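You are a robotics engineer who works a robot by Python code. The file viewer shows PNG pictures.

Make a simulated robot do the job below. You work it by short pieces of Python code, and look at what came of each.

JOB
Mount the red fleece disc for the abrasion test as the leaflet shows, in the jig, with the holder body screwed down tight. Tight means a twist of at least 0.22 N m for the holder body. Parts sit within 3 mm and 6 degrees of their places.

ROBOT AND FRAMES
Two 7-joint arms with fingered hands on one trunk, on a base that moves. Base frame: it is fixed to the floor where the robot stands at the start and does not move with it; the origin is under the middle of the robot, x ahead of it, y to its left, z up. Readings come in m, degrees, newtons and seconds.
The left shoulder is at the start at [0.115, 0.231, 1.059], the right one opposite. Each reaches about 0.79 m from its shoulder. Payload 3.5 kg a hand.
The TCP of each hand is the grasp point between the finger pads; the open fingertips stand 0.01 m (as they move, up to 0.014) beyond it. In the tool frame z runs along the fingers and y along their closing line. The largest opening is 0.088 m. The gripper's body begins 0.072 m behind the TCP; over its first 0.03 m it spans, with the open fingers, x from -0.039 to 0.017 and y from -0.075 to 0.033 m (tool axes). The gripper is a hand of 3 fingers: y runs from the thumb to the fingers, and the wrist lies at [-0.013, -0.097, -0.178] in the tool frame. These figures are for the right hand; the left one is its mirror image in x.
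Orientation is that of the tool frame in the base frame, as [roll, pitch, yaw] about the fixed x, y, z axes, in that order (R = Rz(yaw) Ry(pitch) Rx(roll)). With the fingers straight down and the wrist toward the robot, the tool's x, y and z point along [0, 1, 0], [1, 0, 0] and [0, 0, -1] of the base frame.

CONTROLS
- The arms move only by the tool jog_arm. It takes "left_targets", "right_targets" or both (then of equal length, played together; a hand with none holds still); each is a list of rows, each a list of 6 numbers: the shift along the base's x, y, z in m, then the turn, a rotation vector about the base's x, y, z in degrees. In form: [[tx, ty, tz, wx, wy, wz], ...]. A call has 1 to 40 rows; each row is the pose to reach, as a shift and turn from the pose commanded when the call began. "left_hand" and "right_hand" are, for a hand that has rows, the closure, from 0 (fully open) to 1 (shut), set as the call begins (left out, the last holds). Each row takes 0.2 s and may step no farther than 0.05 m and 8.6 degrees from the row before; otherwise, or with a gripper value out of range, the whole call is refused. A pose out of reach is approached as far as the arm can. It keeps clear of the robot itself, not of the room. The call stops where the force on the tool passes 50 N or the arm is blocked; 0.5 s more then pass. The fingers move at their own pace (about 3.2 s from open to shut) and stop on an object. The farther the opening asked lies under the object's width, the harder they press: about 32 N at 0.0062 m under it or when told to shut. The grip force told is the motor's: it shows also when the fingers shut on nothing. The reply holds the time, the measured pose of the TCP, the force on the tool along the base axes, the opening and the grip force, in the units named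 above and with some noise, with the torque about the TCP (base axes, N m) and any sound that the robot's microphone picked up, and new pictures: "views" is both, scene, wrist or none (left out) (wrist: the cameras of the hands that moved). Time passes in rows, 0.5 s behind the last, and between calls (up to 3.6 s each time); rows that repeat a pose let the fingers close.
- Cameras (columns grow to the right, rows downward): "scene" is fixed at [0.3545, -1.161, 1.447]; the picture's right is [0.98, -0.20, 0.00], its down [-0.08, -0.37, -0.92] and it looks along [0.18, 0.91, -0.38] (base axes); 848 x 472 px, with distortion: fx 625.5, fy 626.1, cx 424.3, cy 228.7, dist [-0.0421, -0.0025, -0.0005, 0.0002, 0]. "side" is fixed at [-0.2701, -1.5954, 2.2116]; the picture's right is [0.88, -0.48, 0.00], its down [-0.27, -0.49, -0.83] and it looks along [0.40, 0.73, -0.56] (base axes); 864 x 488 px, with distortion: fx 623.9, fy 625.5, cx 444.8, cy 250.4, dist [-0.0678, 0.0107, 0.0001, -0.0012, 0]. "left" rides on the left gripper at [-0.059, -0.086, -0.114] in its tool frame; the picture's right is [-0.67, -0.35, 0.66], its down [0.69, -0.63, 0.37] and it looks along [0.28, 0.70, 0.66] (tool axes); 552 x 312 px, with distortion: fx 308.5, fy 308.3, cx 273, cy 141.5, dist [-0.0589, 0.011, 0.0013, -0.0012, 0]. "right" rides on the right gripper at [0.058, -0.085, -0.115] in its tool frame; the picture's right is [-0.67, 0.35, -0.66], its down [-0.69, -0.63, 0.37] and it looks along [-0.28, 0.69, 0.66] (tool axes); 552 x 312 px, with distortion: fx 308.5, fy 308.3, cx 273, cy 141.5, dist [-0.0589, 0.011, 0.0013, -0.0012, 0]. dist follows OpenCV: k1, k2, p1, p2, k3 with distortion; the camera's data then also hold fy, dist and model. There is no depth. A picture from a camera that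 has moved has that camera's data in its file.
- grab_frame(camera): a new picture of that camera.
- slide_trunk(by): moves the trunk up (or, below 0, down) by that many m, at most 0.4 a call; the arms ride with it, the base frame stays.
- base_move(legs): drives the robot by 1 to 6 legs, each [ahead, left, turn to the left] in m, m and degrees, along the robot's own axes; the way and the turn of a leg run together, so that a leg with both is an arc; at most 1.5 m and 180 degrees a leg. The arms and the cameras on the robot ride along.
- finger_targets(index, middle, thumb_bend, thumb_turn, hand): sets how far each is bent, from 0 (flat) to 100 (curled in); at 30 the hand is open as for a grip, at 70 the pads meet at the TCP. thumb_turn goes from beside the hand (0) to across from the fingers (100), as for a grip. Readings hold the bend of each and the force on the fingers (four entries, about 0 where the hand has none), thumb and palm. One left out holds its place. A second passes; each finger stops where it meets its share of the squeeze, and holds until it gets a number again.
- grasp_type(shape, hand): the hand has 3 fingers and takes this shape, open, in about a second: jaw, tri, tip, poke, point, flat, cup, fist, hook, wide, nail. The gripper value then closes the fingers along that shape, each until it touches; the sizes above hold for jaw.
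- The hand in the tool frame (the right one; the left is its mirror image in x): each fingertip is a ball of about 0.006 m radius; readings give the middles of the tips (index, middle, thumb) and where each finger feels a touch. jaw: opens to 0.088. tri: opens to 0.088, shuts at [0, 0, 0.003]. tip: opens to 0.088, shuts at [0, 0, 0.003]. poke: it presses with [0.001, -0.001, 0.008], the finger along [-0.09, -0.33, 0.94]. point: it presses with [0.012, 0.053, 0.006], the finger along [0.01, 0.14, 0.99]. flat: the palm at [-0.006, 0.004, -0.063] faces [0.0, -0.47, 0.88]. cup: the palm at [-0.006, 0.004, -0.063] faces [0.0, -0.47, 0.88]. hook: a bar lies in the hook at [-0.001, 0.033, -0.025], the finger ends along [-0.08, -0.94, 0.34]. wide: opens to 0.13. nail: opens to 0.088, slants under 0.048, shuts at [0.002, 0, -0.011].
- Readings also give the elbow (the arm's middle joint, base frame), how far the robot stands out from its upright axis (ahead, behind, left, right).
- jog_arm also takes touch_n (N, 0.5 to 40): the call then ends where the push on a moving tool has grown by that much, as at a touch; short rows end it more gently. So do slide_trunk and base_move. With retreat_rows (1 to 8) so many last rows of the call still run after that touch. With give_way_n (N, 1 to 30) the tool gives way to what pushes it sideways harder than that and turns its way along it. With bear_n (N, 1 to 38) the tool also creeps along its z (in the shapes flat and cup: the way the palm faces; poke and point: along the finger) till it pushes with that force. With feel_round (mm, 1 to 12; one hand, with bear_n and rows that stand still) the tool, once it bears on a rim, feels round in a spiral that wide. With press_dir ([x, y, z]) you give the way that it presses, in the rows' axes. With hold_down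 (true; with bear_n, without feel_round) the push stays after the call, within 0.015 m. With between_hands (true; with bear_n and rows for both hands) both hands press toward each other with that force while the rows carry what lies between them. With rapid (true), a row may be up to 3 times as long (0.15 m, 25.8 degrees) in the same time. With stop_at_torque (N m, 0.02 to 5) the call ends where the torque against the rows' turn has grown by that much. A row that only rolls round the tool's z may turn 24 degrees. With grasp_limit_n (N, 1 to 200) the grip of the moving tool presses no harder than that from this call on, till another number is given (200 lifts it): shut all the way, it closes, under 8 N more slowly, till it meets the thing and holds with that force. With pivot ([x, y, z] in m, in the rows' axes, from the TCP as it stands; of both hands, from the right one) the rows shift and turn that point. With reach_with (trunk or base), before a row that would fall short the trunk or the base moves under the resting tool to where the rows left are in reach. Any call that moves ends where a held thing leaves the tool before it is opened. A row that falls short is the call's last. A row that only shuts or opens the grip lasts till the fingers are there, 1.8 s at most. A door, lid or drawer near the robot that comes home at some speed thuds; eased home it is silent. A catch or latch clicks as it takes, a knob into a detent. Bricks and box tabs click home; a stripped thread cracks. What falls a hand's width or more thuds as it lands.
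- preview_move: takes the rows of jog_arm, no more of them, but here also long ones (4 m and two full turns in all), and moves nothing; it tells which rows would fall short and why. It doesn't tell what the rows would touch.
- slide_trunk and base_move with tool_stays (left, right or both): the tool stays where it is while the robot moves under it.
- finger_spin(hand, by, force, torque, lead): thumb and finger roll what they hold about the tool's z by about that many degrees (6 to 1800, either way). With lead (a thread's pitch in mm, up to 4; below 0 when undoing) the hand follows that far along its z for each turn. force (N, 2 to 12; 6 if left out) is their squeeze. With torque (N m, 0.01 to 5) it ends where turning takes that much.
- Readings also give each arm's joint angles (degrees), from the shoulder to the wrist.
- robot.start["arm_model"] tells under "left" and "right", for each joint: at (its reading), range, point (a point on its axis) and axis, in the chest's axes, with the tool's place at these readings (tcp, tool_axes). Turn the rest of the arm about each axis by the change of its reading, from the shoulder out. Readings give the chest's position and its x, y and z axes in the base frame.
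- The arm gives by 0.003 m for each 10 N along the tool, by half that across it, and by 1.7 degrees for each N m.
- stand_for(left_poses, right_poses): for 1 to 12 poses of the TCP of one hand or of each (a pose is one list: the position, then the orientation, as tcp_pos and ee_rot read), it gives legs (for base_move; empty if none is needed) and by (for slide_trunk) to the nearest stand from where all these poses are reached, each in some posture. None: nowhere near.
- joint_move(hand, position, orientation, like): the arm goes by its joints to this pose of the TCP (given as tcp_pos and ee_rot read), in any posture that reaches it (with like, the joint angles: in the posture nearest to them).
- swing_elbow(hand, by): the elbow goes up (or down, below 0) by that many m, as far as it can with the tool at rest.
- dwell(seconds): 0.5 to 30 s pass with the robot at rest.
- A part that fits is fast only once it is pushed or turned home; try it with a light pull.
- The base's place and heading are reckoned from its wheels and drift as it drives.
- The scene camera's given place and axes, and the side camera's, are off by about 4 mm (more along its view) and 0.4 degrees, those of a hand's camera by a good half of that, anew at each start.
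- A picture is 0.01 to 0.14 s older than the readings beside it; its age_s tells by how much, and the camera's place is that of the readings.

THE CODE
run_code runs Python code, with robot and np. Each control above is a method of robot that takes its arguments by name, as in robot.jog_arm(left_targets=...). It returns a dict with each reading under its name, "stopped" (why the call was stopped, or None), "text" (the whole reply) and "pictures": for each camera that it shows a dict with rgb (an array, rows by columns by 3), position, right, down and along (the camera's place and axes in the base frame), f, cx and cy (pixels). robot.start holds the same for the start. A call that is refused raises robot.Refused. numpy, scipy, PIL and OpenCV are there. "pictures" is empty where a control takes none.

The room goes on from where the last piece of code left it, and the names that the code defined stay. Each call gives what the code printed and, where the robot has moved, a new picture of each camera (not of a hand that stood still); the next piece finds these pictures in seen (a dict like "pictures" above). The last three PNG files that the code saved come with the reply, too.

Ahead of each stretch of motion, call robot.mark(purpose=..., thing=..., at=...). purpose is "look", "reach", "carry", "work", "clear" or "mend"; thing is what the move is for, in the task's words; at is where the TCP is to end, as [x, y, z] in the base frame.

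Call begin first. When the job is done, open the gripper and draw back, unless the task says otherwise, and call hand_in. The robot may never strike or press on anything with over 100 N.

Request:
begin()

```text
The code runs in /workdir/runs/start0.
time: 0.0
left_tcp_pos: [0.4856, 0.1924, 1.1606]
left_ee_rot: [-180.0, 0.0, 90.0]
left_wrist_force: [0.2, 0.5, 0.1]
left_wrist_torque: [0.0, -0.02, -0.03]
left_width: 0.0876
left_finger_force: 0.0
left_shape: jaw
left_bend: [30.0, 30.0, 30.0, 97.0]
left_finger forces: [0.1, 0.1, 0.0, 0.0, 0.0, 0.1]
left_fingertips: [[-0.005, 0.0491, 0.0031], [0.0085, 0.0501, 0.0032], [0.0003, -0.0491, 0.0008]]
left_joint angles: [124.1, 76.7, -55.2, 108.4, 138.4, -127.7, 106.5]
left_elbow: [0.2939, 0.4353, 1.1955]
right_tcp_pos: [0.3985, -0.1968, 1.1018]
right_ee_rot: [179.9, 0.0, 90.1]
right_wrist_force: [0.3, -0.1, -0.3]
right_wrist_torque: [0.05, 0.0, -0.01]
right_width: 0.0876
right_finger_force: 0.0
right_shape: jaw
right_bend: [30.0, 30.0, 30.0, 97.0]
right_finger forces: [0.0, 0.1, 0.1, 0.0, 0.1, 0.1]
right_fingertips: [[0.0044, 0.0486, 0.002], [-0.0094, 0.0502, 0.0027], [-0.0001, -0.0499, 0.0003]]
right_joint angles: [119.4, 88.0, -48.8, 132.4, 144.1, -123.4, 117.7]
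right_elbow: [0.2482, -0.4737, 1.181]
trunk travel left (down, up): [-0.13, 0.324]
robot x, y, heading: [-0.0001, -0.0018, 0.0]
stands out: [0.55, 0.237, 0.504, 0.539]
chest position: [0.056, -0.0002, 1.0448]
chest axes: [[0.9611, 0.0, -0.2762], [0.0, 1.0, 0.0001], [0.2762, -0.0001, 0.9611]]
at 0 s; pictures: scene, right, left, side
```

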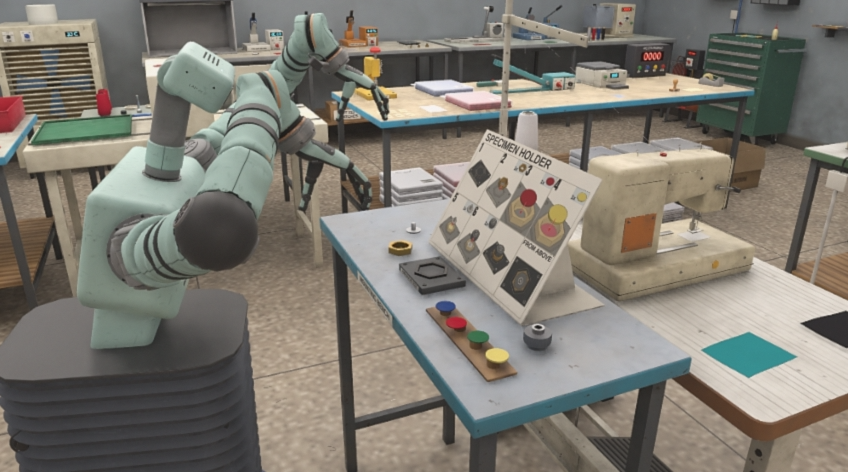

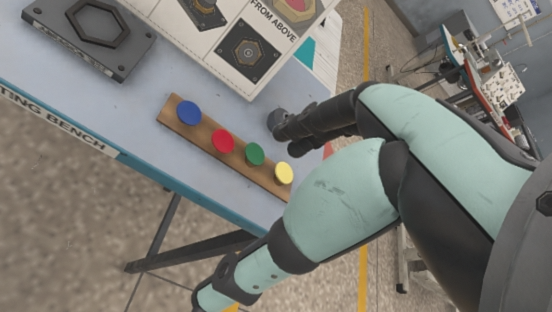

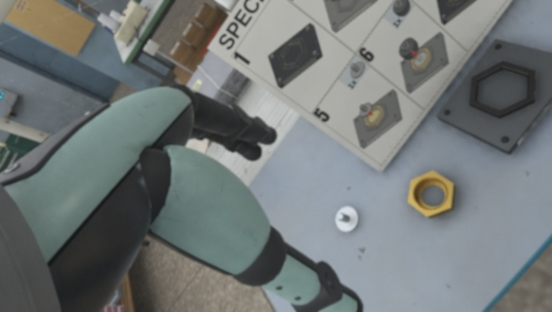

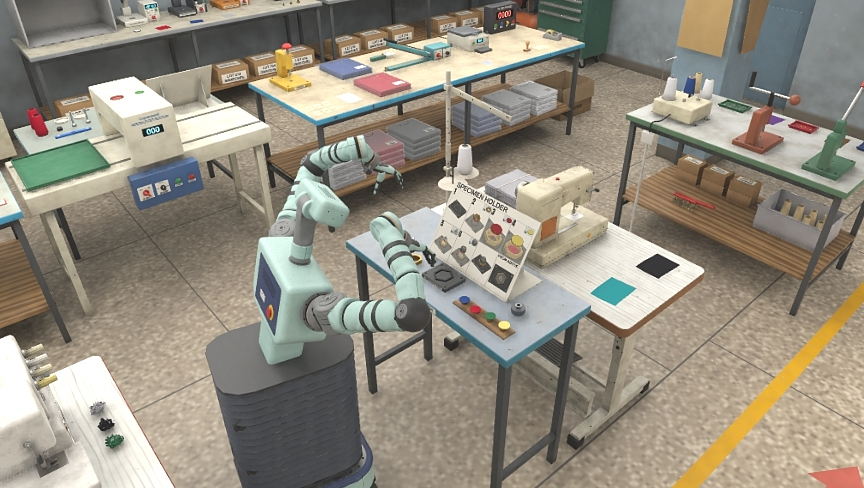

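```python
import cv2, numpy as np
from PIL import Image
S=robot.start
print(S.keys())
P=S['pictures']
for k,v in P.items():
    print(k,{a:(b if a!='rgb' else b.shape) for a,b in v.items()})
def crop(p,box,s,name):
    im=p['rgb'] if isinstance(p,dict) else p
    x0,y0,x1,y1=box
    c=np.asarray(im)[y0:y1,x0:x1]
    c=cv2.resize(c.astype(np.uint8),None,fx=s,fy=s,interpolation=cv2.INTER_CUBIC)
    Image.fromarray(c).save(name)
crop(P['scene'],(420,120,620,330),5,'a.png')
crop(P['scene'],(370,205,570,395),5,'b.png')
print(S['arm_model'])
```

```text
dict_keys(['stopped', 'text', 'time', 'left_tcp_pos', 'left_ee_rot', 'left_wrist_force', 'left_wrist_torque', 'left_width', 'left_finger_force', 'left_shape', 'left_bend', 'left_finger forces', 'left_fingertips', 'left_joint angles', 'left_elbow', 'right_tcp_pos', 'right_ee_rot', 'right_wrist_force', 'right_wrist_torque', 'right_width', 'right_finger_force', 'right_shape', 'right_bend', 'right_finger forces', 'right_fingertips', 'right_joint angles', 'right_elbow', 'trunk travel left (down, up)', 'robot x, y, heading', 'stands out', 'chest position', 'chest axes', 'pictures', 'arm_model'])
scene {'position': array([ 0.3545, -1.161 ,  1.447 ]), 'right': array([ 0.98  , -0.1991,  0.    ]), 'down': array([-0.0757, -0.3727, -0.9248]), 'along': array([ 0.1841,  0.9063, -0.3803]), 'f': 625.5, 'cx': 424.3, 'cy': 228.7, 'fy': 626.1, 'dist': array([-0.0421, -0.0025, -0.0005,  0.0002,  0.    ]), 'model': 'radial', 'age_s': 0.038, 'rgb': (472, 848, 3)}
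right {'position': array([ 0.3143, -0.1388,  1.2173]), 'right': array([ 0.3494, -0.6691,  0.656 ]), 'down': array([-0.6289, -0.6864, -0.3651]), 'along': array([ 0.6945, -0.2849, -0.6606]), 'f': 308.5, 'cx': 273.0, 'cy': 141.5, 'fy': 308.3, 'dist': array([-0.0589,  0.011 ,  0.0013, -0.0012,  0.    ]), 'model': 'radial', 'age_s': 0.028, 'rgb': (312, 552, 3)}
left {'position': array([0.3992, 0.1322, 1.2723]), 'right': array([-0.3504, -0.6692, -0.6553]), 'down': array([-0.6285,  0.6867, -0.3652]), 'along': array([ 0.6945,  0.2839, -0.6612]), 'f': 308.5, 'cx': 273.0, 'cy': 141.5, 'fy': 308.3, 'dist': array([-0.0589,  0.011 ,  0.0013, -0.0012,  0.    ]), 'model': 'radial', 'age_s': 0.043, 'rgb': (312, 552, 3)}
side {'position': array([-0.2701, -1.5954,  2.2116]), 'right': array([ 0.8774, -0.4798,  0.    ]), 'down': array([-0.2685, -0.4911, -0.8287]), 'along': array([ 0.3976,  0.7271, -0.5598]), 'f': 623.9, 'cx': 444.8, 'cy': 250.4, 'fy': 625.5, 'dist': array([-0.0678,  0.0107,  0.0001, -0.0012,  0.    ]), 'model': 'radial', 'age_s': 0.03, 'rgb': (488, 864, 3)}
{'left': {'at': [124.05, 76.67, -55.19, 108.43, 138.41, -127.65, 106.46], 'range': [[-66.0, 170.0], [-23.0, 147.0], [-147.0, 147.0], [2.0, 144.0], [-164.0, 164.0], [-164.0, 164.0], [-172.0, 172.0]], 'point': [[0.0359, 0.1731, 0.0004], [0.0523, 0.2313, 0.0301], [0.0902, 0.2981, 0.0778], [0.186, 0.435, 0.2095], [0.2107, 0.371, 0.2766], [0.2336, 0.2048, 0.3747], [0.2776, 0.2048, 0.3418]], 'axis': [[0.0011, -0.9554, -0.2954], [-0.5628, -0.2447, 0.7895], [-0.4188, -0.739, -0.5277], [0.8689, -0.1574, -0.4692], [-0.1178, 0.8551, -0.5049], [-0.898, 0.2456, -0.3651], [-0.8006, 0.0005, 0.5993]], 'slides': [False, False, False, False, False, False, False], 'tcp': [0.3762, 0.192, 0.231], 'tool_axes': [[0.0004, 1.0, -0.0002], [0.9604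, -0.0003, 0.2787], [0.2787, -0.0003, -0.9604]]}, 'right': {'at': [119.36, 88.02, -48.83, 132.43, 144.09, -123.37, 117.67], 'range': [[-66.0, 170.0], [-23.0, 147.0], [-147.0, 147.0], [2.0, 144.0], [-164.0, 164.0], [-164.0, 164.0], [-172.0, 172.0]], 'point': [[0.0359, -0.1729, 0.0004], [0.0532, -0.2315, 0.0289], [0.0789, -0.3087, 0.0681], [0.1473, -0.4742, 0.1829], [0.1614, -0.3954, 0.2358], [0.1663, -0.2103, 0.295], [0.2103, -0.2103, 0.262]], 'axis': [[-0.0011, -0.9553, 0.2956], [0.4933, -0.2577, -0.8308], [0.2845, -0.8548, 0.434], [-0.9125, -0.1026, 0.3961], [0.0251, 0.9522, 0.3044], [0.8599, 0.4021, 0.3144], [0.8007, 0.0, -0.5991]], 'slides': [False, False, False, False, False, False, False], 'tcp': [0.3089, -0.1976, 0.1512], 'tool_axes': [[0.0, 1.0, -0.0001], [0.9603, 0.0, 0.2789], [0.2789, -0.0001, -0.9603]]}}
at 0 s; pictures: a.png, b.png
```

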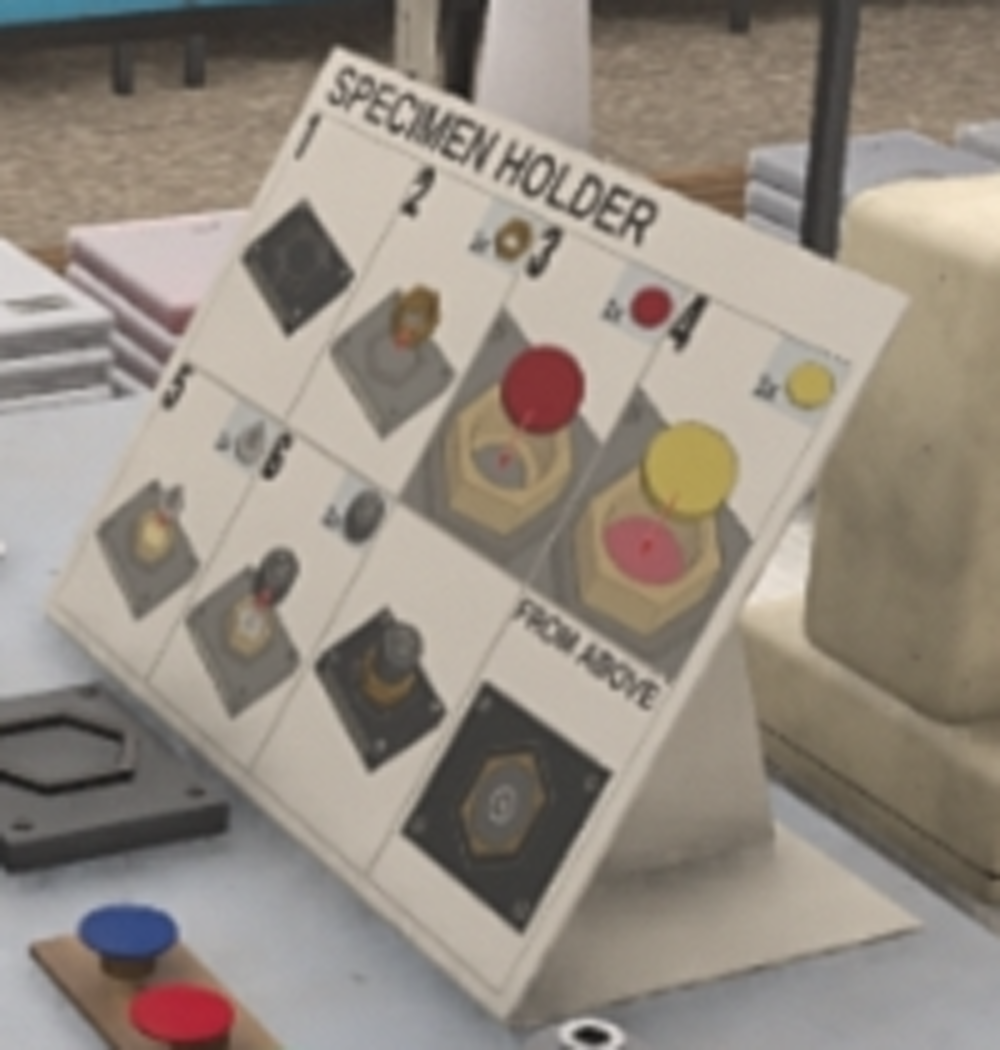

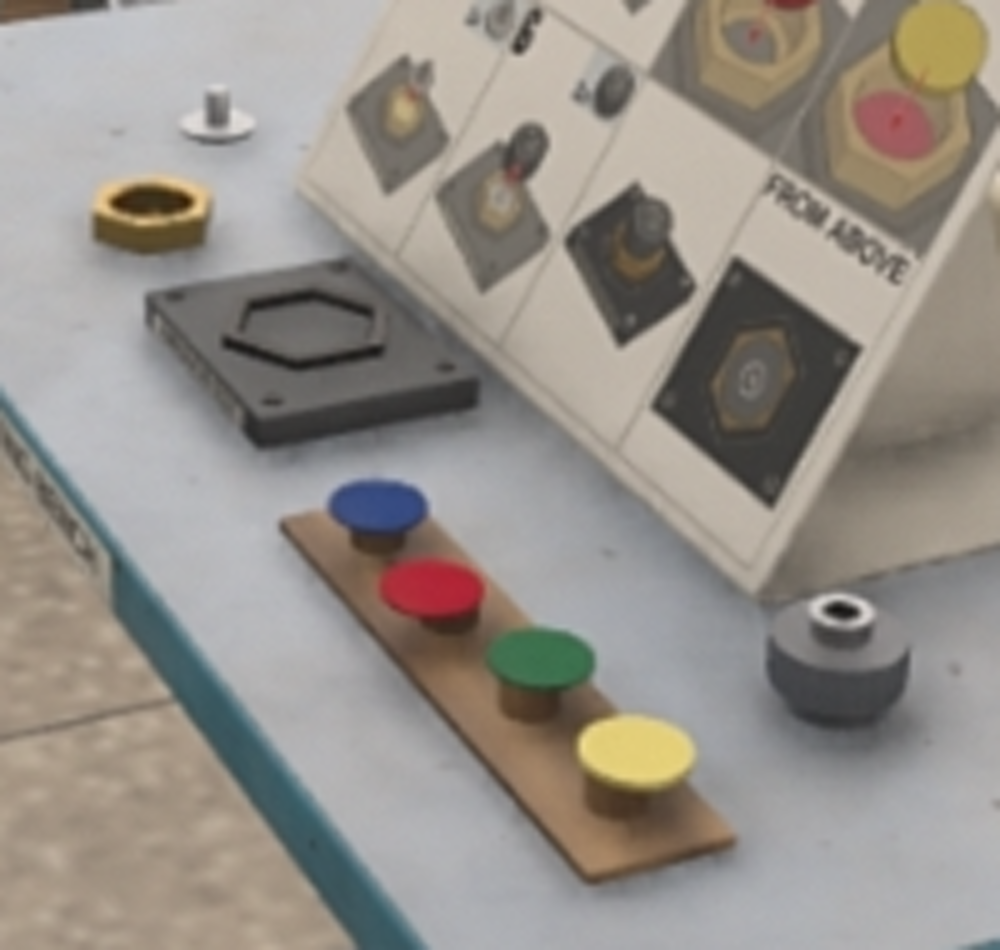

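```python
def grab(cam,n=6):
    ims=[];last=None
    for i in range(n):
        r=robot.grab_frame(camera=cam)
        last=r['pictures'][cam]
        ims.append(last['rgb'].astype(np.float32))
    p=dict(last); p['rgb']=np.clip(np.mean(ims,0),0,255).round().astype(np.uint8)
    return p
A={c:grab(c,8) for c in ['scene','side','left','right']}
for k,v in A.items():
    print(k,{a:(b if a!='rgb' else b.shape) for a,b in v.items() if a in('position','right','down','along')})
crop(A['left'],(220,0,552,260),4,'a.png')
crop(A['right'],(0,0,340,220),4,'b.png')
crop(A['side'],(400,170,560,350),6,'c.png')
```

```text
scene {'position': array([ 0.3545, -1.161 ,  1.447 ]), 'right': array([ 0.98  , -0.1991,  0.    ]), 'down': array([-0.0757, -0.3727, -0.9248]), 'along': array([ 0.1841,  0.9063, -0.3803])}
side {'position': array([-0.2701, -1.5954,  2.2116]), 'right': array([ 0.8774, -0.4798,  0.    ]), 'down': array([-0.2685, -0.4911, -0.8287]), 'along': array([ 0.3976,  0.7271, -0.5598])}
left {'position': array([0.3992, 0.1322, 1.2723]), 'right': array([-0.3504, -0.6692, -0.6553]), 'down': array([-0.6285,  0.6867, -0.3652]), 'along': array([ 0.6945,  0.2839, -0.6612])}
right {'position': array([ 0.3143, -0.1388,  1.2173]), 'right': array([ 0.3494, -0.6691,  0.656 ]), 'down': array([-0.6289, -0.6864, -0.3651]), 'along': array([ 0.6945, -0.2849, -0.6606])}
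at 0 s; pictures: a.png, b.png, c.png
```

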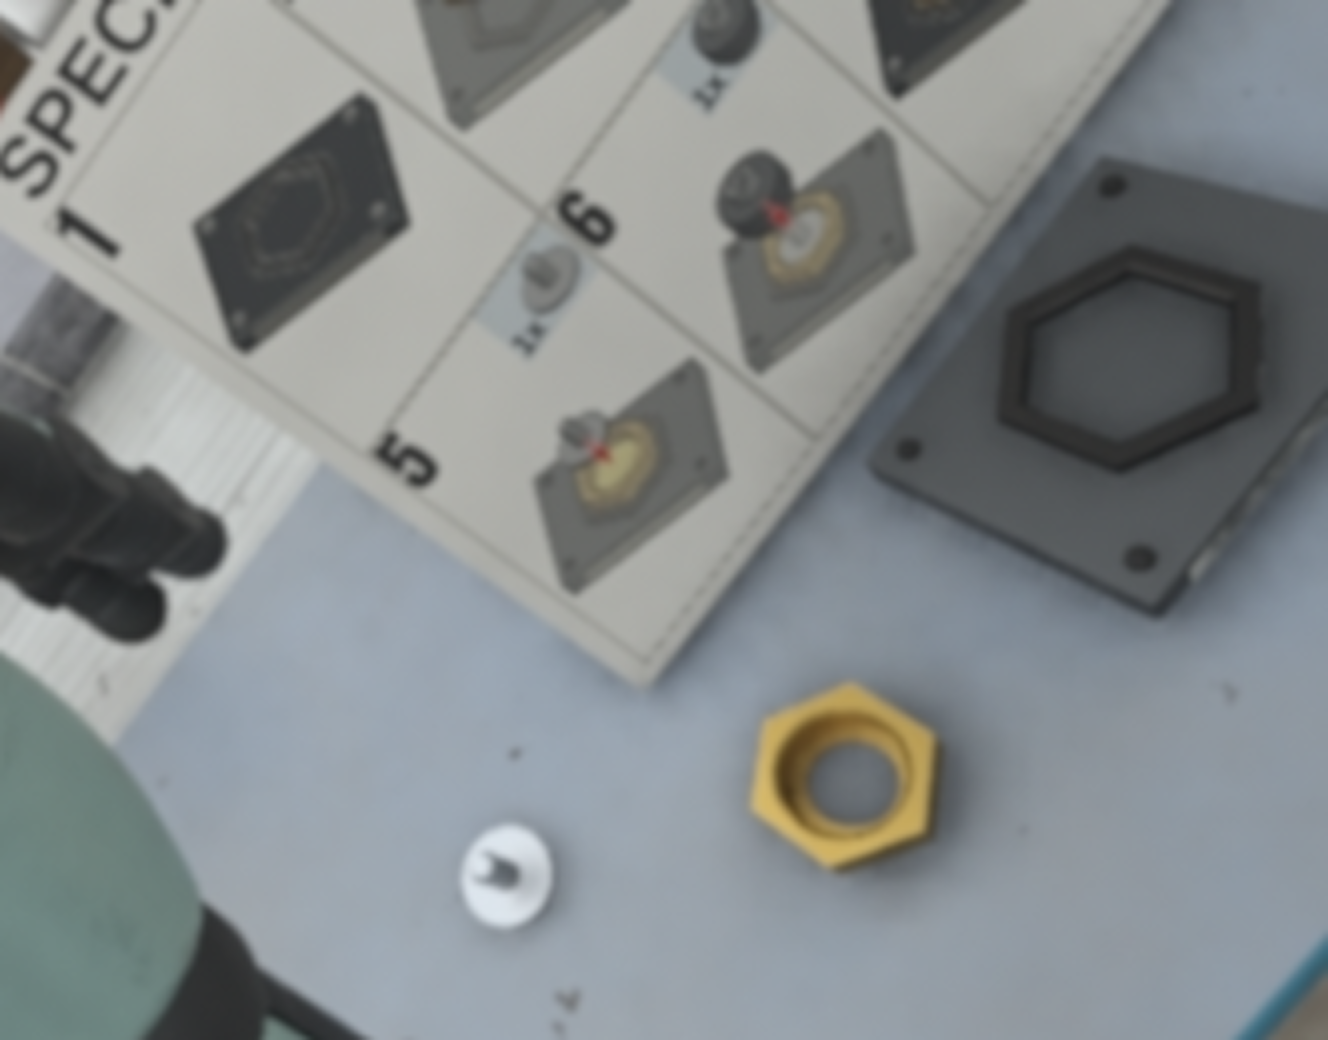

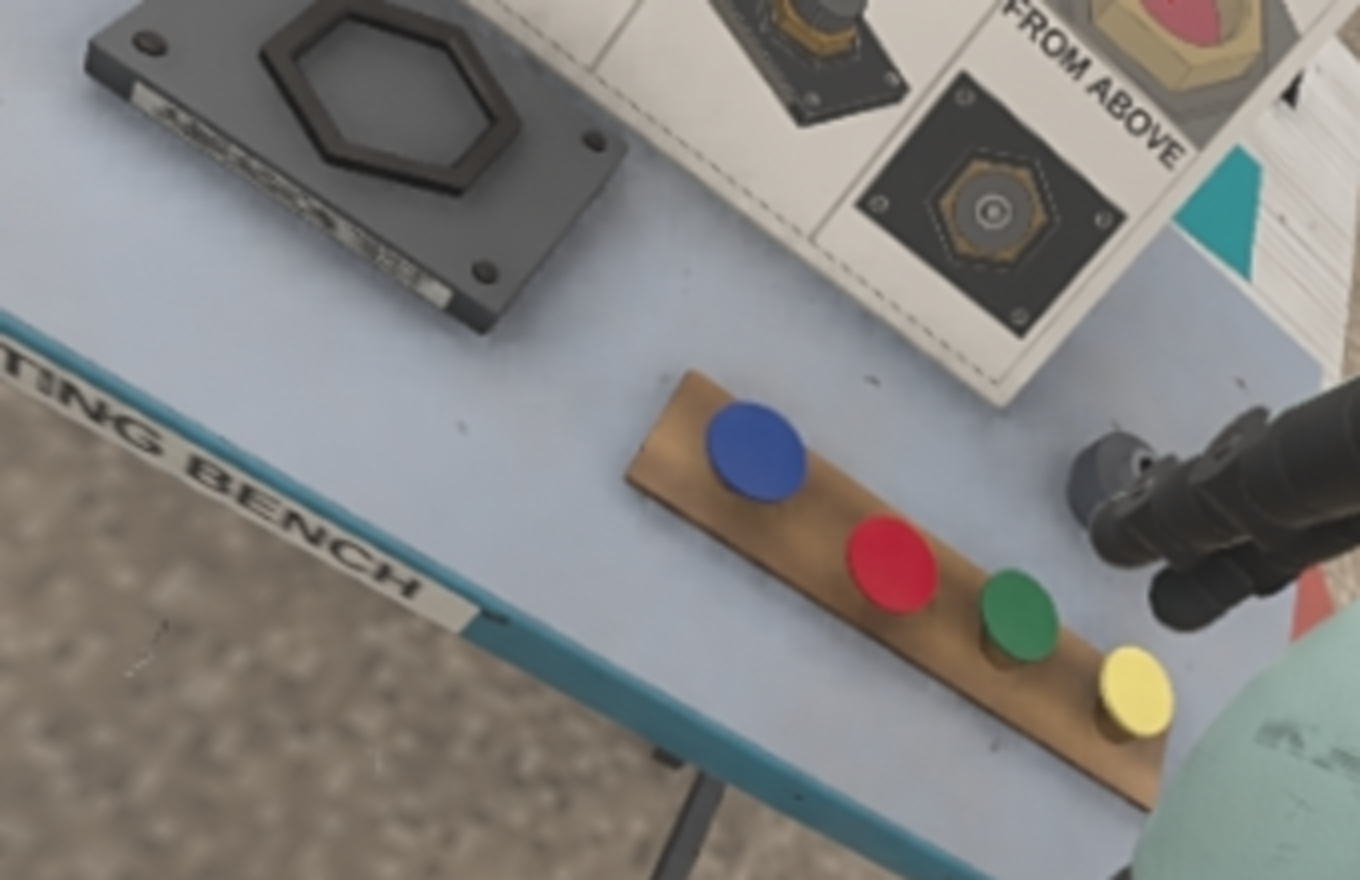

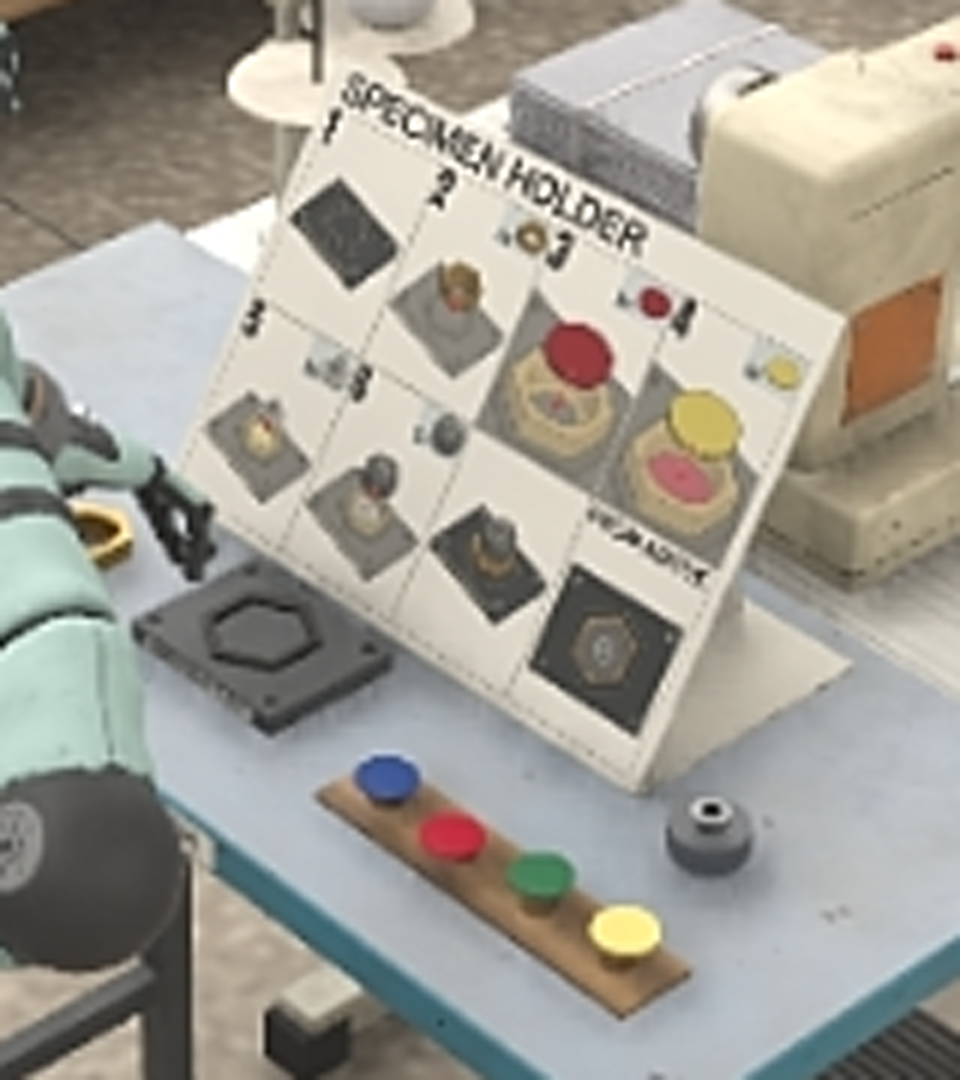

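```python
from scipy.spatial.transform import Rotation as Rot
from scipy.optimize import least_squares
def Kof(p): return np.array([[p['f'],0,p['cx']],[0,p.get('fy',p['f']),p['cy']],[0,0,1.]])
def Rc(p):
    M=np.array([p['right'],p['down'],p['along']],float)
    U,_,V=np.linalg.svd(M); return U@V
def proj(p,X):
    X=np.atleast_2d(np.array(X,float))
    Xc=(X-p['position'])@Rc(p).T
    uv,_=cv2.projectPoints(Xc,np.zeros(3),np.zeros(3),Kof(p),np.array(p['dist'],float))
    return uv.reshape(-1,2)
def ray(p,uv):
    n=cv2.undistortPointsIter(np.array(uv,float).reshape(-1,1,2),Kof(p),np.array(p['dist'],float),None,None,(3,50,1e-9)).reshape(-1,2)
    d=np.c_[n,np.ones(len(n))]@Rc(p)
    return d/np.linalg.norm(d,axis=1,keepdims=True)
def onz(p,uv,z):
    d=ray(p,uv); t=(z-p['position'][2])/d[:,2]
    return p['position']+d*t[:,None]
def tri(obs):
    M=np.zeros((3,3));b=np.zeros(3)
    for p,uv in obs:
        d=ray(p,uv)[0];Q=np.eye(3)-np.outer(d,d);M+=Q;b+=Q@p['position']
    X=np.linalg.solve(M,b)
    return X,[np.round(proj(p,X)[0]-uv,2) for p,uv in obs]
def zoom(p,box,s,name=None,pts=None,lines=None,grid=10,gamma=1.0):
    x0,y0,x1,y1=[int(v) for v in box]
    im=p['rgb']; H,W=im.shape[:2]
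    x0=max(0,x0);y0=max(0,y0);x1=min(W,x1);y1=min(H,y1)
    c=cv2.resize(im[y0:y1,x0:x1],None,fx=s,fy=s,interpolation=cv2.INTER_CUBIC)
    if gamma!=1: c=(255*(c/255.)**gamma).astype(np.uint8)
    c=np.ascontiguousarray(c)
    f=lambda u,v:((u-x0+0.5)*s-0.5,(v-y0+0.5)*s-0.5)
    if grid:
        for u in range((x0//grid+1)*grid,x1,grid):
            a=int(round(f(u,0)[0])); cv2.line(c,(a,0),(a,8),(255,255,0),1); cv2.putText(c,str(u),(a-12,20),0,0.4,(255,255,0),1)
        for v in range((y0//grid+1)*grid,y1,grid):
            a=int(round(f(0,v)[1])); cv2.line(c,(0,a),(8,a),(255,255,0),1); cv2.putText(c,str(v),(10,a+4),0,0.4,(255,255,0),1)
    if pts is not None:
        for u,v in pts:
            a,b=f(u,v); cv2.circle(c,(int(a*16),int(b*16)),40,(255,0,255),-1,cv2.LINE_AA,4)
    if lines is not None:
        for L in lines:
            q=np.array([f(u,v) for u,v in L]); cv2.polylines(c,[(q*16).round().astype(np.int32)],False,(0,255,0),1,cv2.LINE_AA,4)
    if name: Image.fromarray(c).save(name)
    return c
zoom(A['scene'],(380,212,480,300),11,'a.png',gamma=.8)
zoom(A['left'],(430,30,552,160),8,'b.png',gamma=.7)
zoom(A['right'],(15,0,165,92),8,'c.png',gamma=.8)
```

```text
at 0 s; pictures: a.png, b.png, c.png
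```

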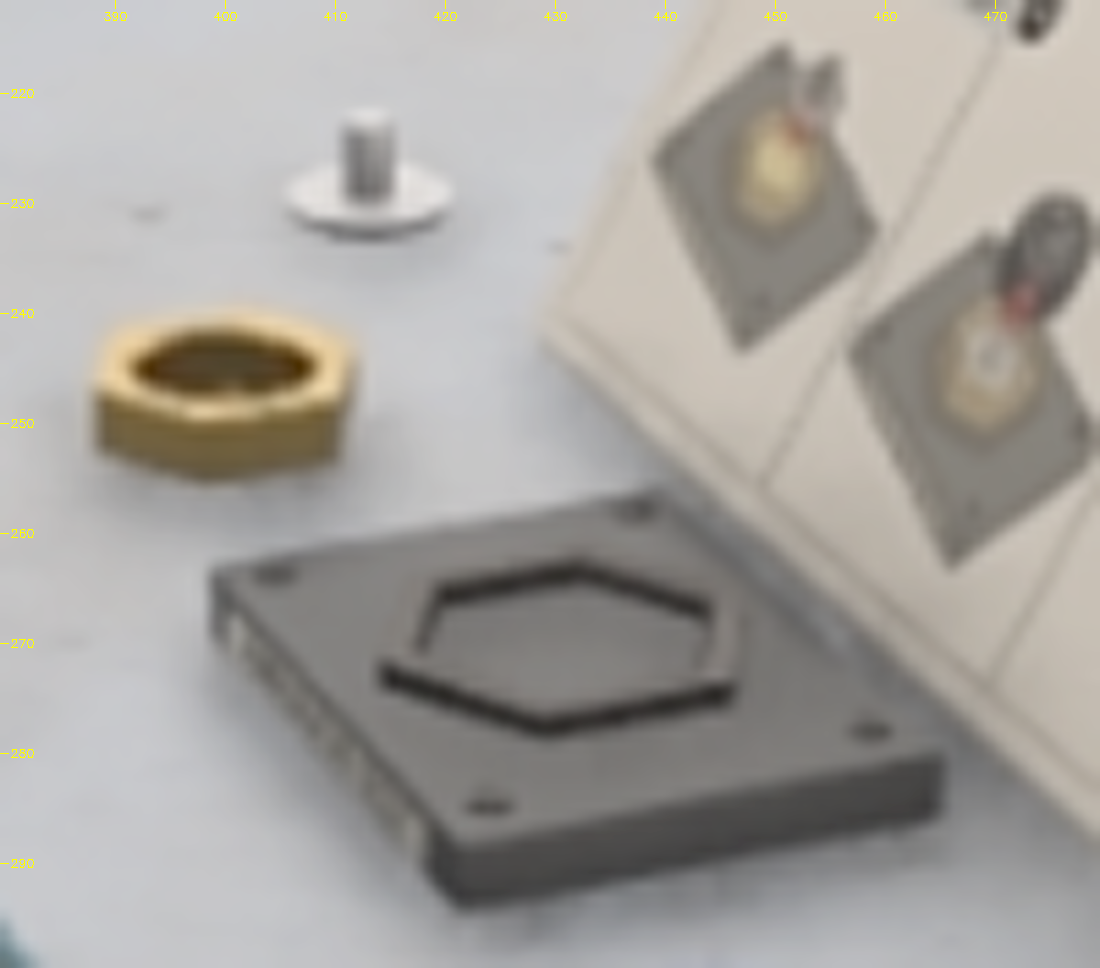

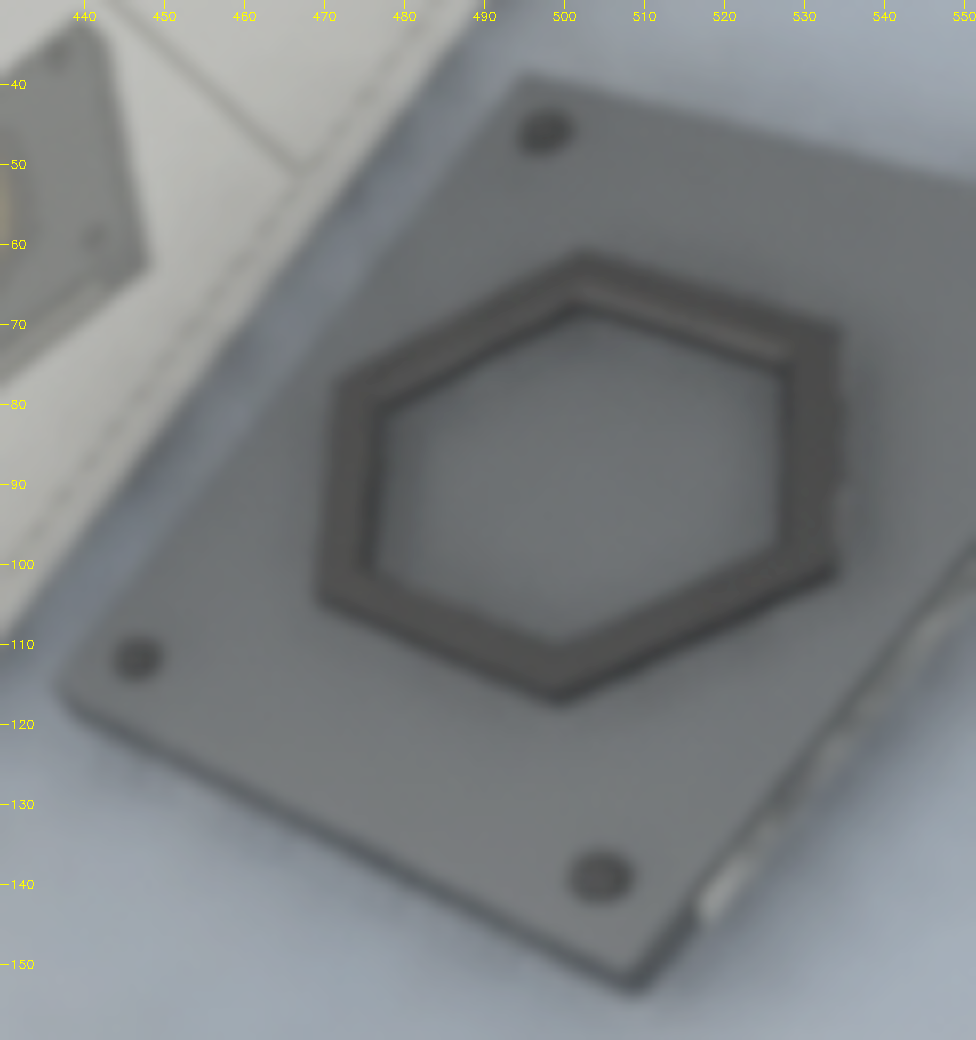

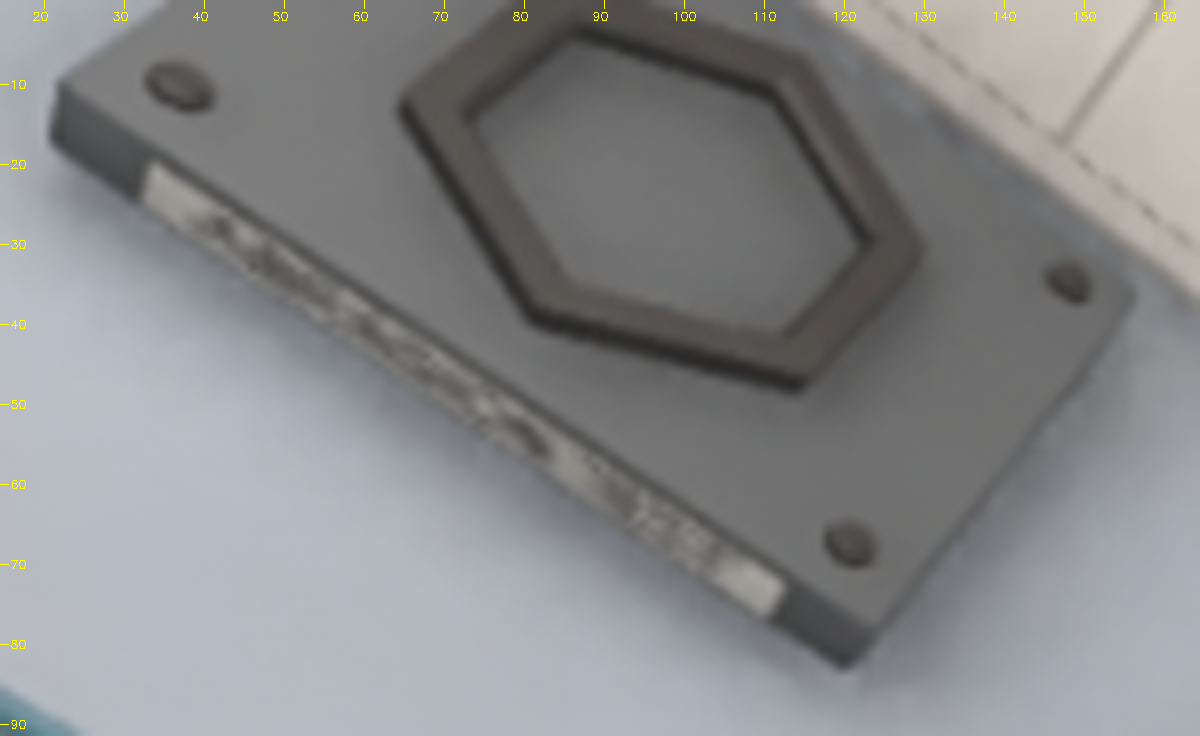

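```python
zoom(A['scene'],(420,292,565,388),8,'a.png',gamma=.9)
zoom(A['side'],(410,245,535,345),9,'b.png',gamma=.9)
zoom(A['left'],(325,160,465,240),8,'c.png',gamma=.9)
```

```text
at 0 s; pictures: a.png, b.png, c.png
```

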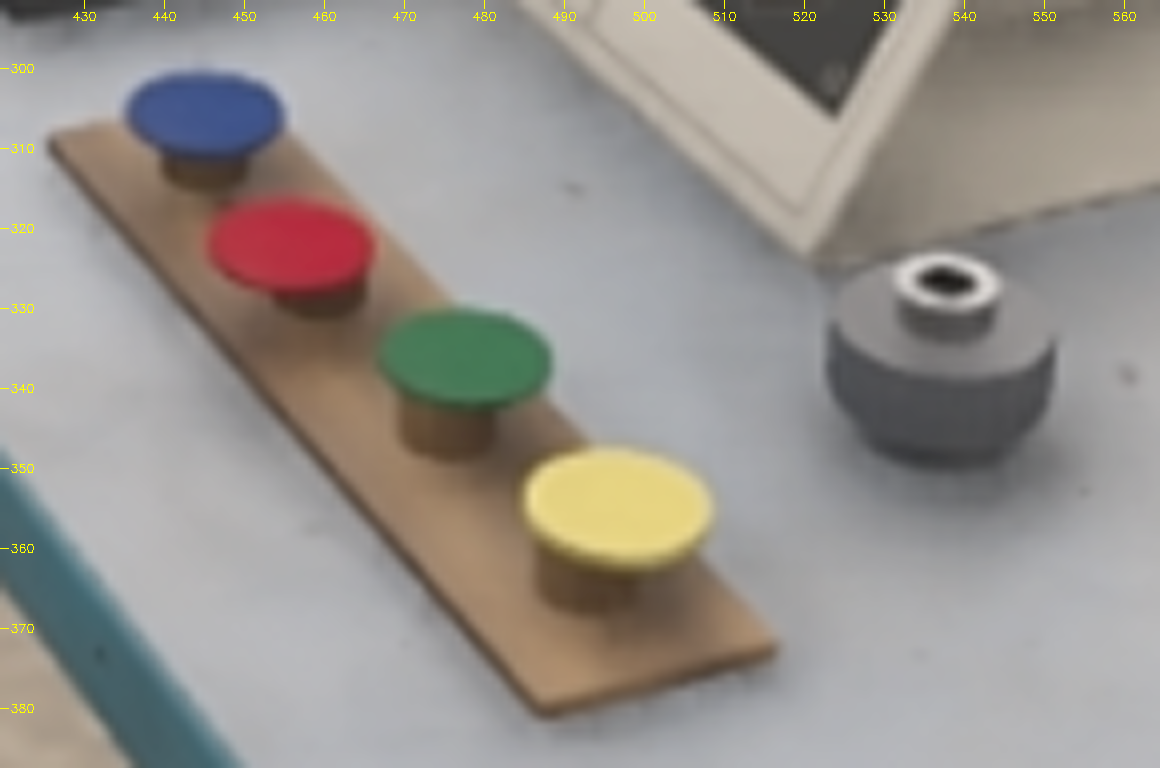

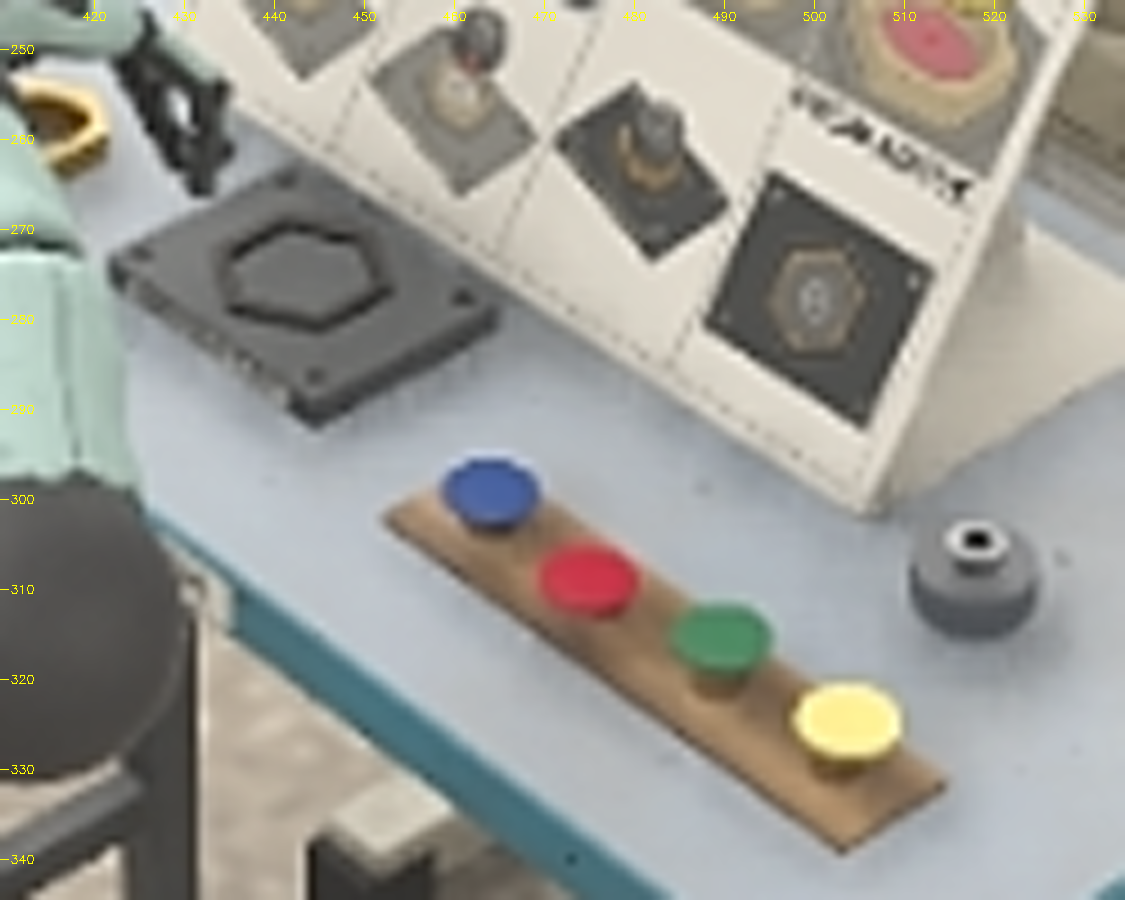

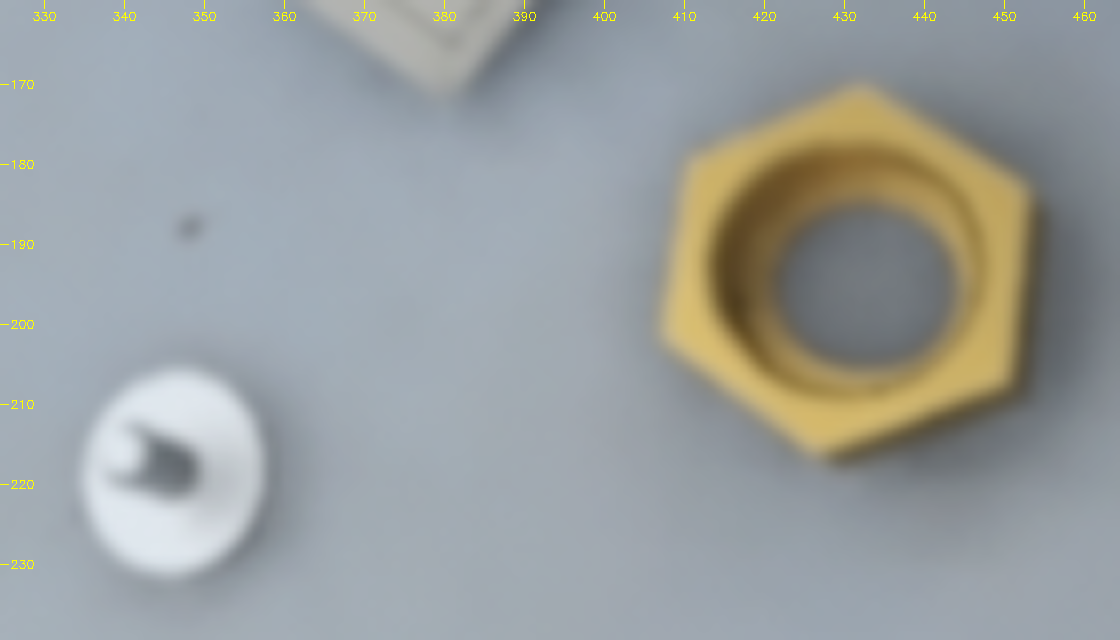

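```python
def px(x0,y0,s): return lambda a,b:(x0+(a+.5)/s-.5,y0+(b+.5)/s-.5)
s1=px(380,212,11);l1=px(430,30,8);l2=px(325,160,8);r1=px(15,0,8);r2=px(0,0,4);s2=px(420,292,8);d1=px(410,245,9);l0=px(220,0,4)
OBS={
'NL':{'scene':s1(275,574),'left':l1(601,877),'right':r1(180,87),'side':d1(142,254)},
'FL':{'scene':s1(634,510),'left':l1(138,660),'side':d1(286,180)},
'FR':{'scene':s1(869,730),'left':l1(545,132),'right':r1(1067,282),'side':d1(463,297)},
'NR':{'scene':s1(488,805),'right':r1(850,545),'side':d1(316,376)},
'stem':{'scene':s1(367,120),'left':l2(124,452)},
'ins':{'scene':s1(369,195),'left':l2(174,472)},
'nut':{'scene':s1(225,367),'left':l2(848,270)},
'sp1':{'scene':s1(557,246),'left':l2(189,228)},
'sp2':{'scene':s1(147,213),'left':l0(568,1000)},
'blue':{'scene':s2(206,112),'right':r2(756,451),'side':d1(491,490)},
'red':{'scene':s2(290,243),'right':r2(892,564),'side':d1(588,579)},
'green':{'scene':s2(465,355),'right':r2(1020,615),'side':d1(721,637)},
'yellow':{'scene':s2(618,503),'right':r2(1136,691),'side':d1(847,720)},
'sp3':{'scene':s2(573,188),'right':r2(872,380),'side':d1(704,488)},
'sp4':{'scene':s2(1128,375),'right':r2(1241,383),'side':d1(1063,557)},
'sp5':{'scene':s2(101,654),'right':r2(798,797),'side':d1(571,858)},
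'body':{'scene':s2(947,281),'side':d1(976,540),'right':r2(1146,463)},
'lfR':{'scene':s2(836,117),'side':d1(866,430),'right':r2(1023,338)},
'brdNL':{'scene':s2(48,137),'side':d1(384,514),'right':r2(626,474)},
}
X0={}
for k,o in OBS.items():
    X,res=tri([(A[c],uv) for c,uv in o.items()]);X0[k]=X;print(k,X.round(4),res)
def adj(p,d):
    q=dict(p);R=Rot.from_rotvec(d[3:]).as_matrix()
    q['position']=p['position']+d[:3]
    for k in('right','down','along'): q[k]=R@p[k]
    return q
cams=['scene','side','left','right'];names=list(OBS)
def fun(x):
    r=[]
    C={c:adj(A[c],x[6*i:6*i+6]) for i,c in enumerate(cams)}
    for i,c in enumerate(cams):
        k=1 if i<2 else .55
        r+=list(x[6*i:6*i+3]/(0.003*k))+list(x[6*i+3:6*i+6]/np.radians(.3*k))
    for j,n in enumerate(names):
        for c,uv in OBS[n].items(): r+=list((proj(C[c],x[24+3*j:27+3*j])[0]-uv)/.25)
    g=lambda n:x[24+3*names.index(n)+2]
    r+=[(g(a)-g('NL'))/.0003 for a in('FL','FR','NR')]+[(g(a)-g('sp3'))/.0003 for a in('sp1','sp2','sp4')]
    return np.array(r)
sol=least_squares(fun,np.r_[np.zeros(24),np.concatenate([X0[n] for n in names])],x_scale=0.001)
print(sol.cost,len(sol.fun))
C={c:adj(A[c],sol.x[6*i:6*i+6]) for i,c in enumerate(cams)}
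for i,c in enumerate(cams): print(c,(sol.x[6*i:6*i+3]*1000).round(1),np.degrees(sol.x[6*i+3:6*i+6]).round(2))
X1={n:sol.x[24+3*j:27+3*j] for j,n in enumerate(names)}
for n in names: print(n,X1[n].round(4))
```

```text
NL [0.5521 0.0498 0.866 ] [array([-2.15, -2.15]), array([-4.36, -1.06]), array([-0.14,  1.61]), array([0.83, 1.35])]
FL [0.6278 0.0657 0.8653] [array([-2.2 , -1.99]), array([-3.02, -0.49]), array([1.  , 1.71])]
FR [ 0.6503 -0.0393  0.8664] [array([-2.04, -2.48]), array([-4.11, -0.26]), array([0.3 , 1.58]), array([0.68, 1.56])]
NR [ 0.5778 -0.0513  0.8631] [array([-0.65, -2.02]), array([-1.69, -0.59]), array([1.  , 1.19])]
stem [0.6144 0.2718 0.8639] [array([-0.81,  0.48]), array([-1.09, -1.22])]
ins [0.6144 0.2717 0.8454] [array([-0.91,  0.52]), array([-1.19, -1.33])]
nut [0.5605 0.1529 0.8584] [array([-1.41,  0.62]), array([-2.09, -2.14])]
sp1 [0.6531 0.2424 0.8419] [array([-0.59,  0.39]), array([-0.79, -0.81])]
sp2 [0.5638 0.2782 0.8427] [array([-0.96,  0.43]), array([-1.24, -1.54])]
blue [ 0.5982 -0.1528  0.8688] [array([-0.82, -2.28]), array([-1.1 , -0.49]), array([0.93, 1.25])]
red [ 0.6029 -0.2162  0.8696] [array([-0.66, -2.32]), array([-1.02, -0.09]), array([0.84, 1.1 ])]
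green [ 0.6284 -0.2695  0.8702] [array([-0.68, -2.63]), array([-1.03,  0.11]), array([0.89, 1.12])]
yellow [ 0.6434 -0.3311  0.8706] [array([-0.68, -2.69]), array([-0.86,  0.13]), array([0.82, 1.09])]
sp3 [ 0.6851 -0.1681  0.8474] [array([-0.52, -2.48]), array([-0.99, -0.07]), array([0.81, 1.21])]
sp4 [ 0.7732 -0.2974  0.8862] [array([  2.26, -13.75]), array([-10.84,  15.03]), array([ 3.84, -2.35])]
sp5 [ 0.5563 -0.2628  0.7909] [array([2.85, 1.04]), array([ 2.79, -1.24]), array([-2.71,  0.32])]
body [ 0.7344 -0.2793  0.8825] [array([-0.36, -3.07]), array([0.88, 0.95]), array([-1.32,  0.8 ])]
lfR [ 0.7368 -0.2011  0.8792] [array([-0.64, -2.69]), array([0.89, 1.15]), array([-1.06,  0.15])]
brdNL [ 0.5655 -0.1277  0.8519] [array([-0.69, -2.28]), array([0.94, 1.27]), array([-1.32, -0.43])]
3733.113632541569 138
scene [-21.4  -4.1   5.1] [ 0.41 -1.14  0.72]
side [-6.2 10.1  3.1] [ 0.22  0.49 -0.11]
left [-5.8  1.4 -0.1] [0.14 0.53 0.59]
right [14.1 -3.2 -2.3] [2.   2.71 0.88]
NL [0.5352 0.0538 0.8776]
FL [0.6073 0.0711 0.878 ]
FR [ 0.6293 -0.0306  0.877 ]
NR [ 0.5566 -0.0472  0.8775]
stem [0.5871 0.2666 0.8889]
ins [0.5875 0.267  0.8703]
nut [0.5385 0.1556 0.8787]
sp1 [0.626  0.2407 0.8649]
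sp2 [0.5405 0.2739 0.865 ]
blue [ 0.5793 -0.1409  0.8764]
red [ 0.5859 -0.2002  0.8738]
green [ 0.6128 -0.2501  0.8708]
yellow [ 0.6297 -0.3085  0.8676]
sp3 [ 0.6583 -0.1569  0.8647]
sp4 [ 0.7717 -0.2701  0.8696]
sp5 [ 0.5381 -0.2411  0.7934]
body [ 0.7188 -0.2577  0.8799]
lfR [ 0.7179 -0.1836  0.88  ]
brdNL [ 0.5475 -0.1174  0.8612]
at 0 s; pictures: none, as the robot has not moved
```

```python
del OBS['sp4']['right']; del OBS['sp5']
names=list(OBS)
for k,o in OBS.items(): X0[k]=tri([(A[c],uv) for c,uv in o.items()])[0]
sol=least_squares(fun,np.r_[np.zeros(24),np.concatenate([X0[n] for n in names])],x_scale=0.001)
print(sol.cost,len(sol.fun))
C={c:adj(A[c],sol.x[6*i:6*i+6]) for i,c in enumerate(cams)}
for i,c in enumerate(cams): print(c,(sol.x[6*i:6*i+3]*1000).round(1),np.degrees(sol.x[6*i+3:6*i+6]).round(2))
X1={n:sol.x[24+3*j:27+3*j] for j,n in enumerate(names)}
for n in names: print(n,X1[n].round(4),[ (c,(proj(C[c],X1[n])[0]-uv).round(2).tolist()) for c,uv in OBS[n].items()])
```

```text
16.794707971723078 130
scene [-2.  -2.   1.9] [ 0.11 -0.31  0.31]
side [ 0.2  1.9 -1. ] [-0.15  0.04 -0.05]
left [ 2.1  1.  -0.2] [ 0.02 -0.07  0.27]
right [-1.6 -1.  -0.1] [ 0.    0.15 -0.11]
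NL [0.551  0.0496 0.866 ] [('scene', [-0.07, -0.05]), ('left', [-0.01, -0.13]), ('right', [-0.1, 0.01]), ('side', [0.12, -0.07])]
FL [0.6269 0.0662 0.8659] [('scene', [-0.16, -0.07]), ('left', [-0.02, -0.01]), ('side', [0.25, 0.03])]
FR [ 0.6495 -0.039   0.866 ] [('scene', [-0.1, 0.07]), ('left', [-0.03, 0.08]), ('right', [0.13, -0.06]), ('side', [-0.01, 0.16])]
NR [ 0.5736 -0.0555  0.866 ] [('scene', [0.13, -0.03]), ('right', [-0.1, 0.08]), ('side', [0.07, 0.0])]
stem [0.6096 0.2709 0.8717] [('scene', [0.06, -0.03]), ('left', [0.02, 0.03])]
ins [0.6098 0.271  0.8531] [('scene', [-0.06, 0.03]), ('left', [-0.03, -0.03])]
nut [0.5572 0.1544 0.8643] [('scene', [-0.35, 0.15]), ('left', [-0.12, -0.15])]
sp1 [0.6485 0.2426 0.8496] [('scene', [0.2, -0.12]), ('left', [0.1, 0.11])]
sp2 [0.5602 0.2775 0.8497] [('scene', [0.26, 0.05]), ('left', [0.06, 0.13])]
blue [ 0.5944 -0.1557  0.8707] [('scene', [-0.12, 0.08]), ('right', [0.08, -0.13]), ('side', [-0.02, 0.12])]
red [ 0.5995 -0.2185  0.8712] [('scene', [-0.01, 0.08]), ('right', [0.04, -0.03]), ('side', [-0.09, -0.07])]
green [ 0.6253 -0.2716  0.8716] [('scene', [-0.01, 0.01]), ('right', [0.0, -0.0]), ('side', [0.02, -0.03])]
yellow [ 0.6404 -0.3329  0.8718] [('scene', [-0.1, 0.13]), ('right', [0.09, -0.12]), ('side', [-0.02, -0.05])]
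sp3 [ 0.6809 -0.1709  0.8496] [('scene', [-0.02, 0.01]), ('right', [0.12, -0.06]), ('side', [-0.18, -0.0])]
sp4 [ 0.7789 -0.2735  0.8496] [('scene', [0.05, -0.07]), ('side', [-0.07, 0.14])]
body [ 0.7309 -0.2813  0.8842] [('scene', [0.26, -0.23]), ('side', [-0.02, -0.31]), ('right', [-0.26, 0.41])]
lfR [ 0.7328 -0.2036  0.8812] [('scene', [-0.01, 0.08]), ('side', [-0.06, -0.06]), ('right', [0.04, -0.04])]
brdNL [ 0.5619 -0.1308  0.8539] [('scene', [0.05, -0.1]), ('side', [0.02, 0.13]), ('right', [-0.03, 0.03])]
at 0 s; pictures: none, as the robot has not moved
```

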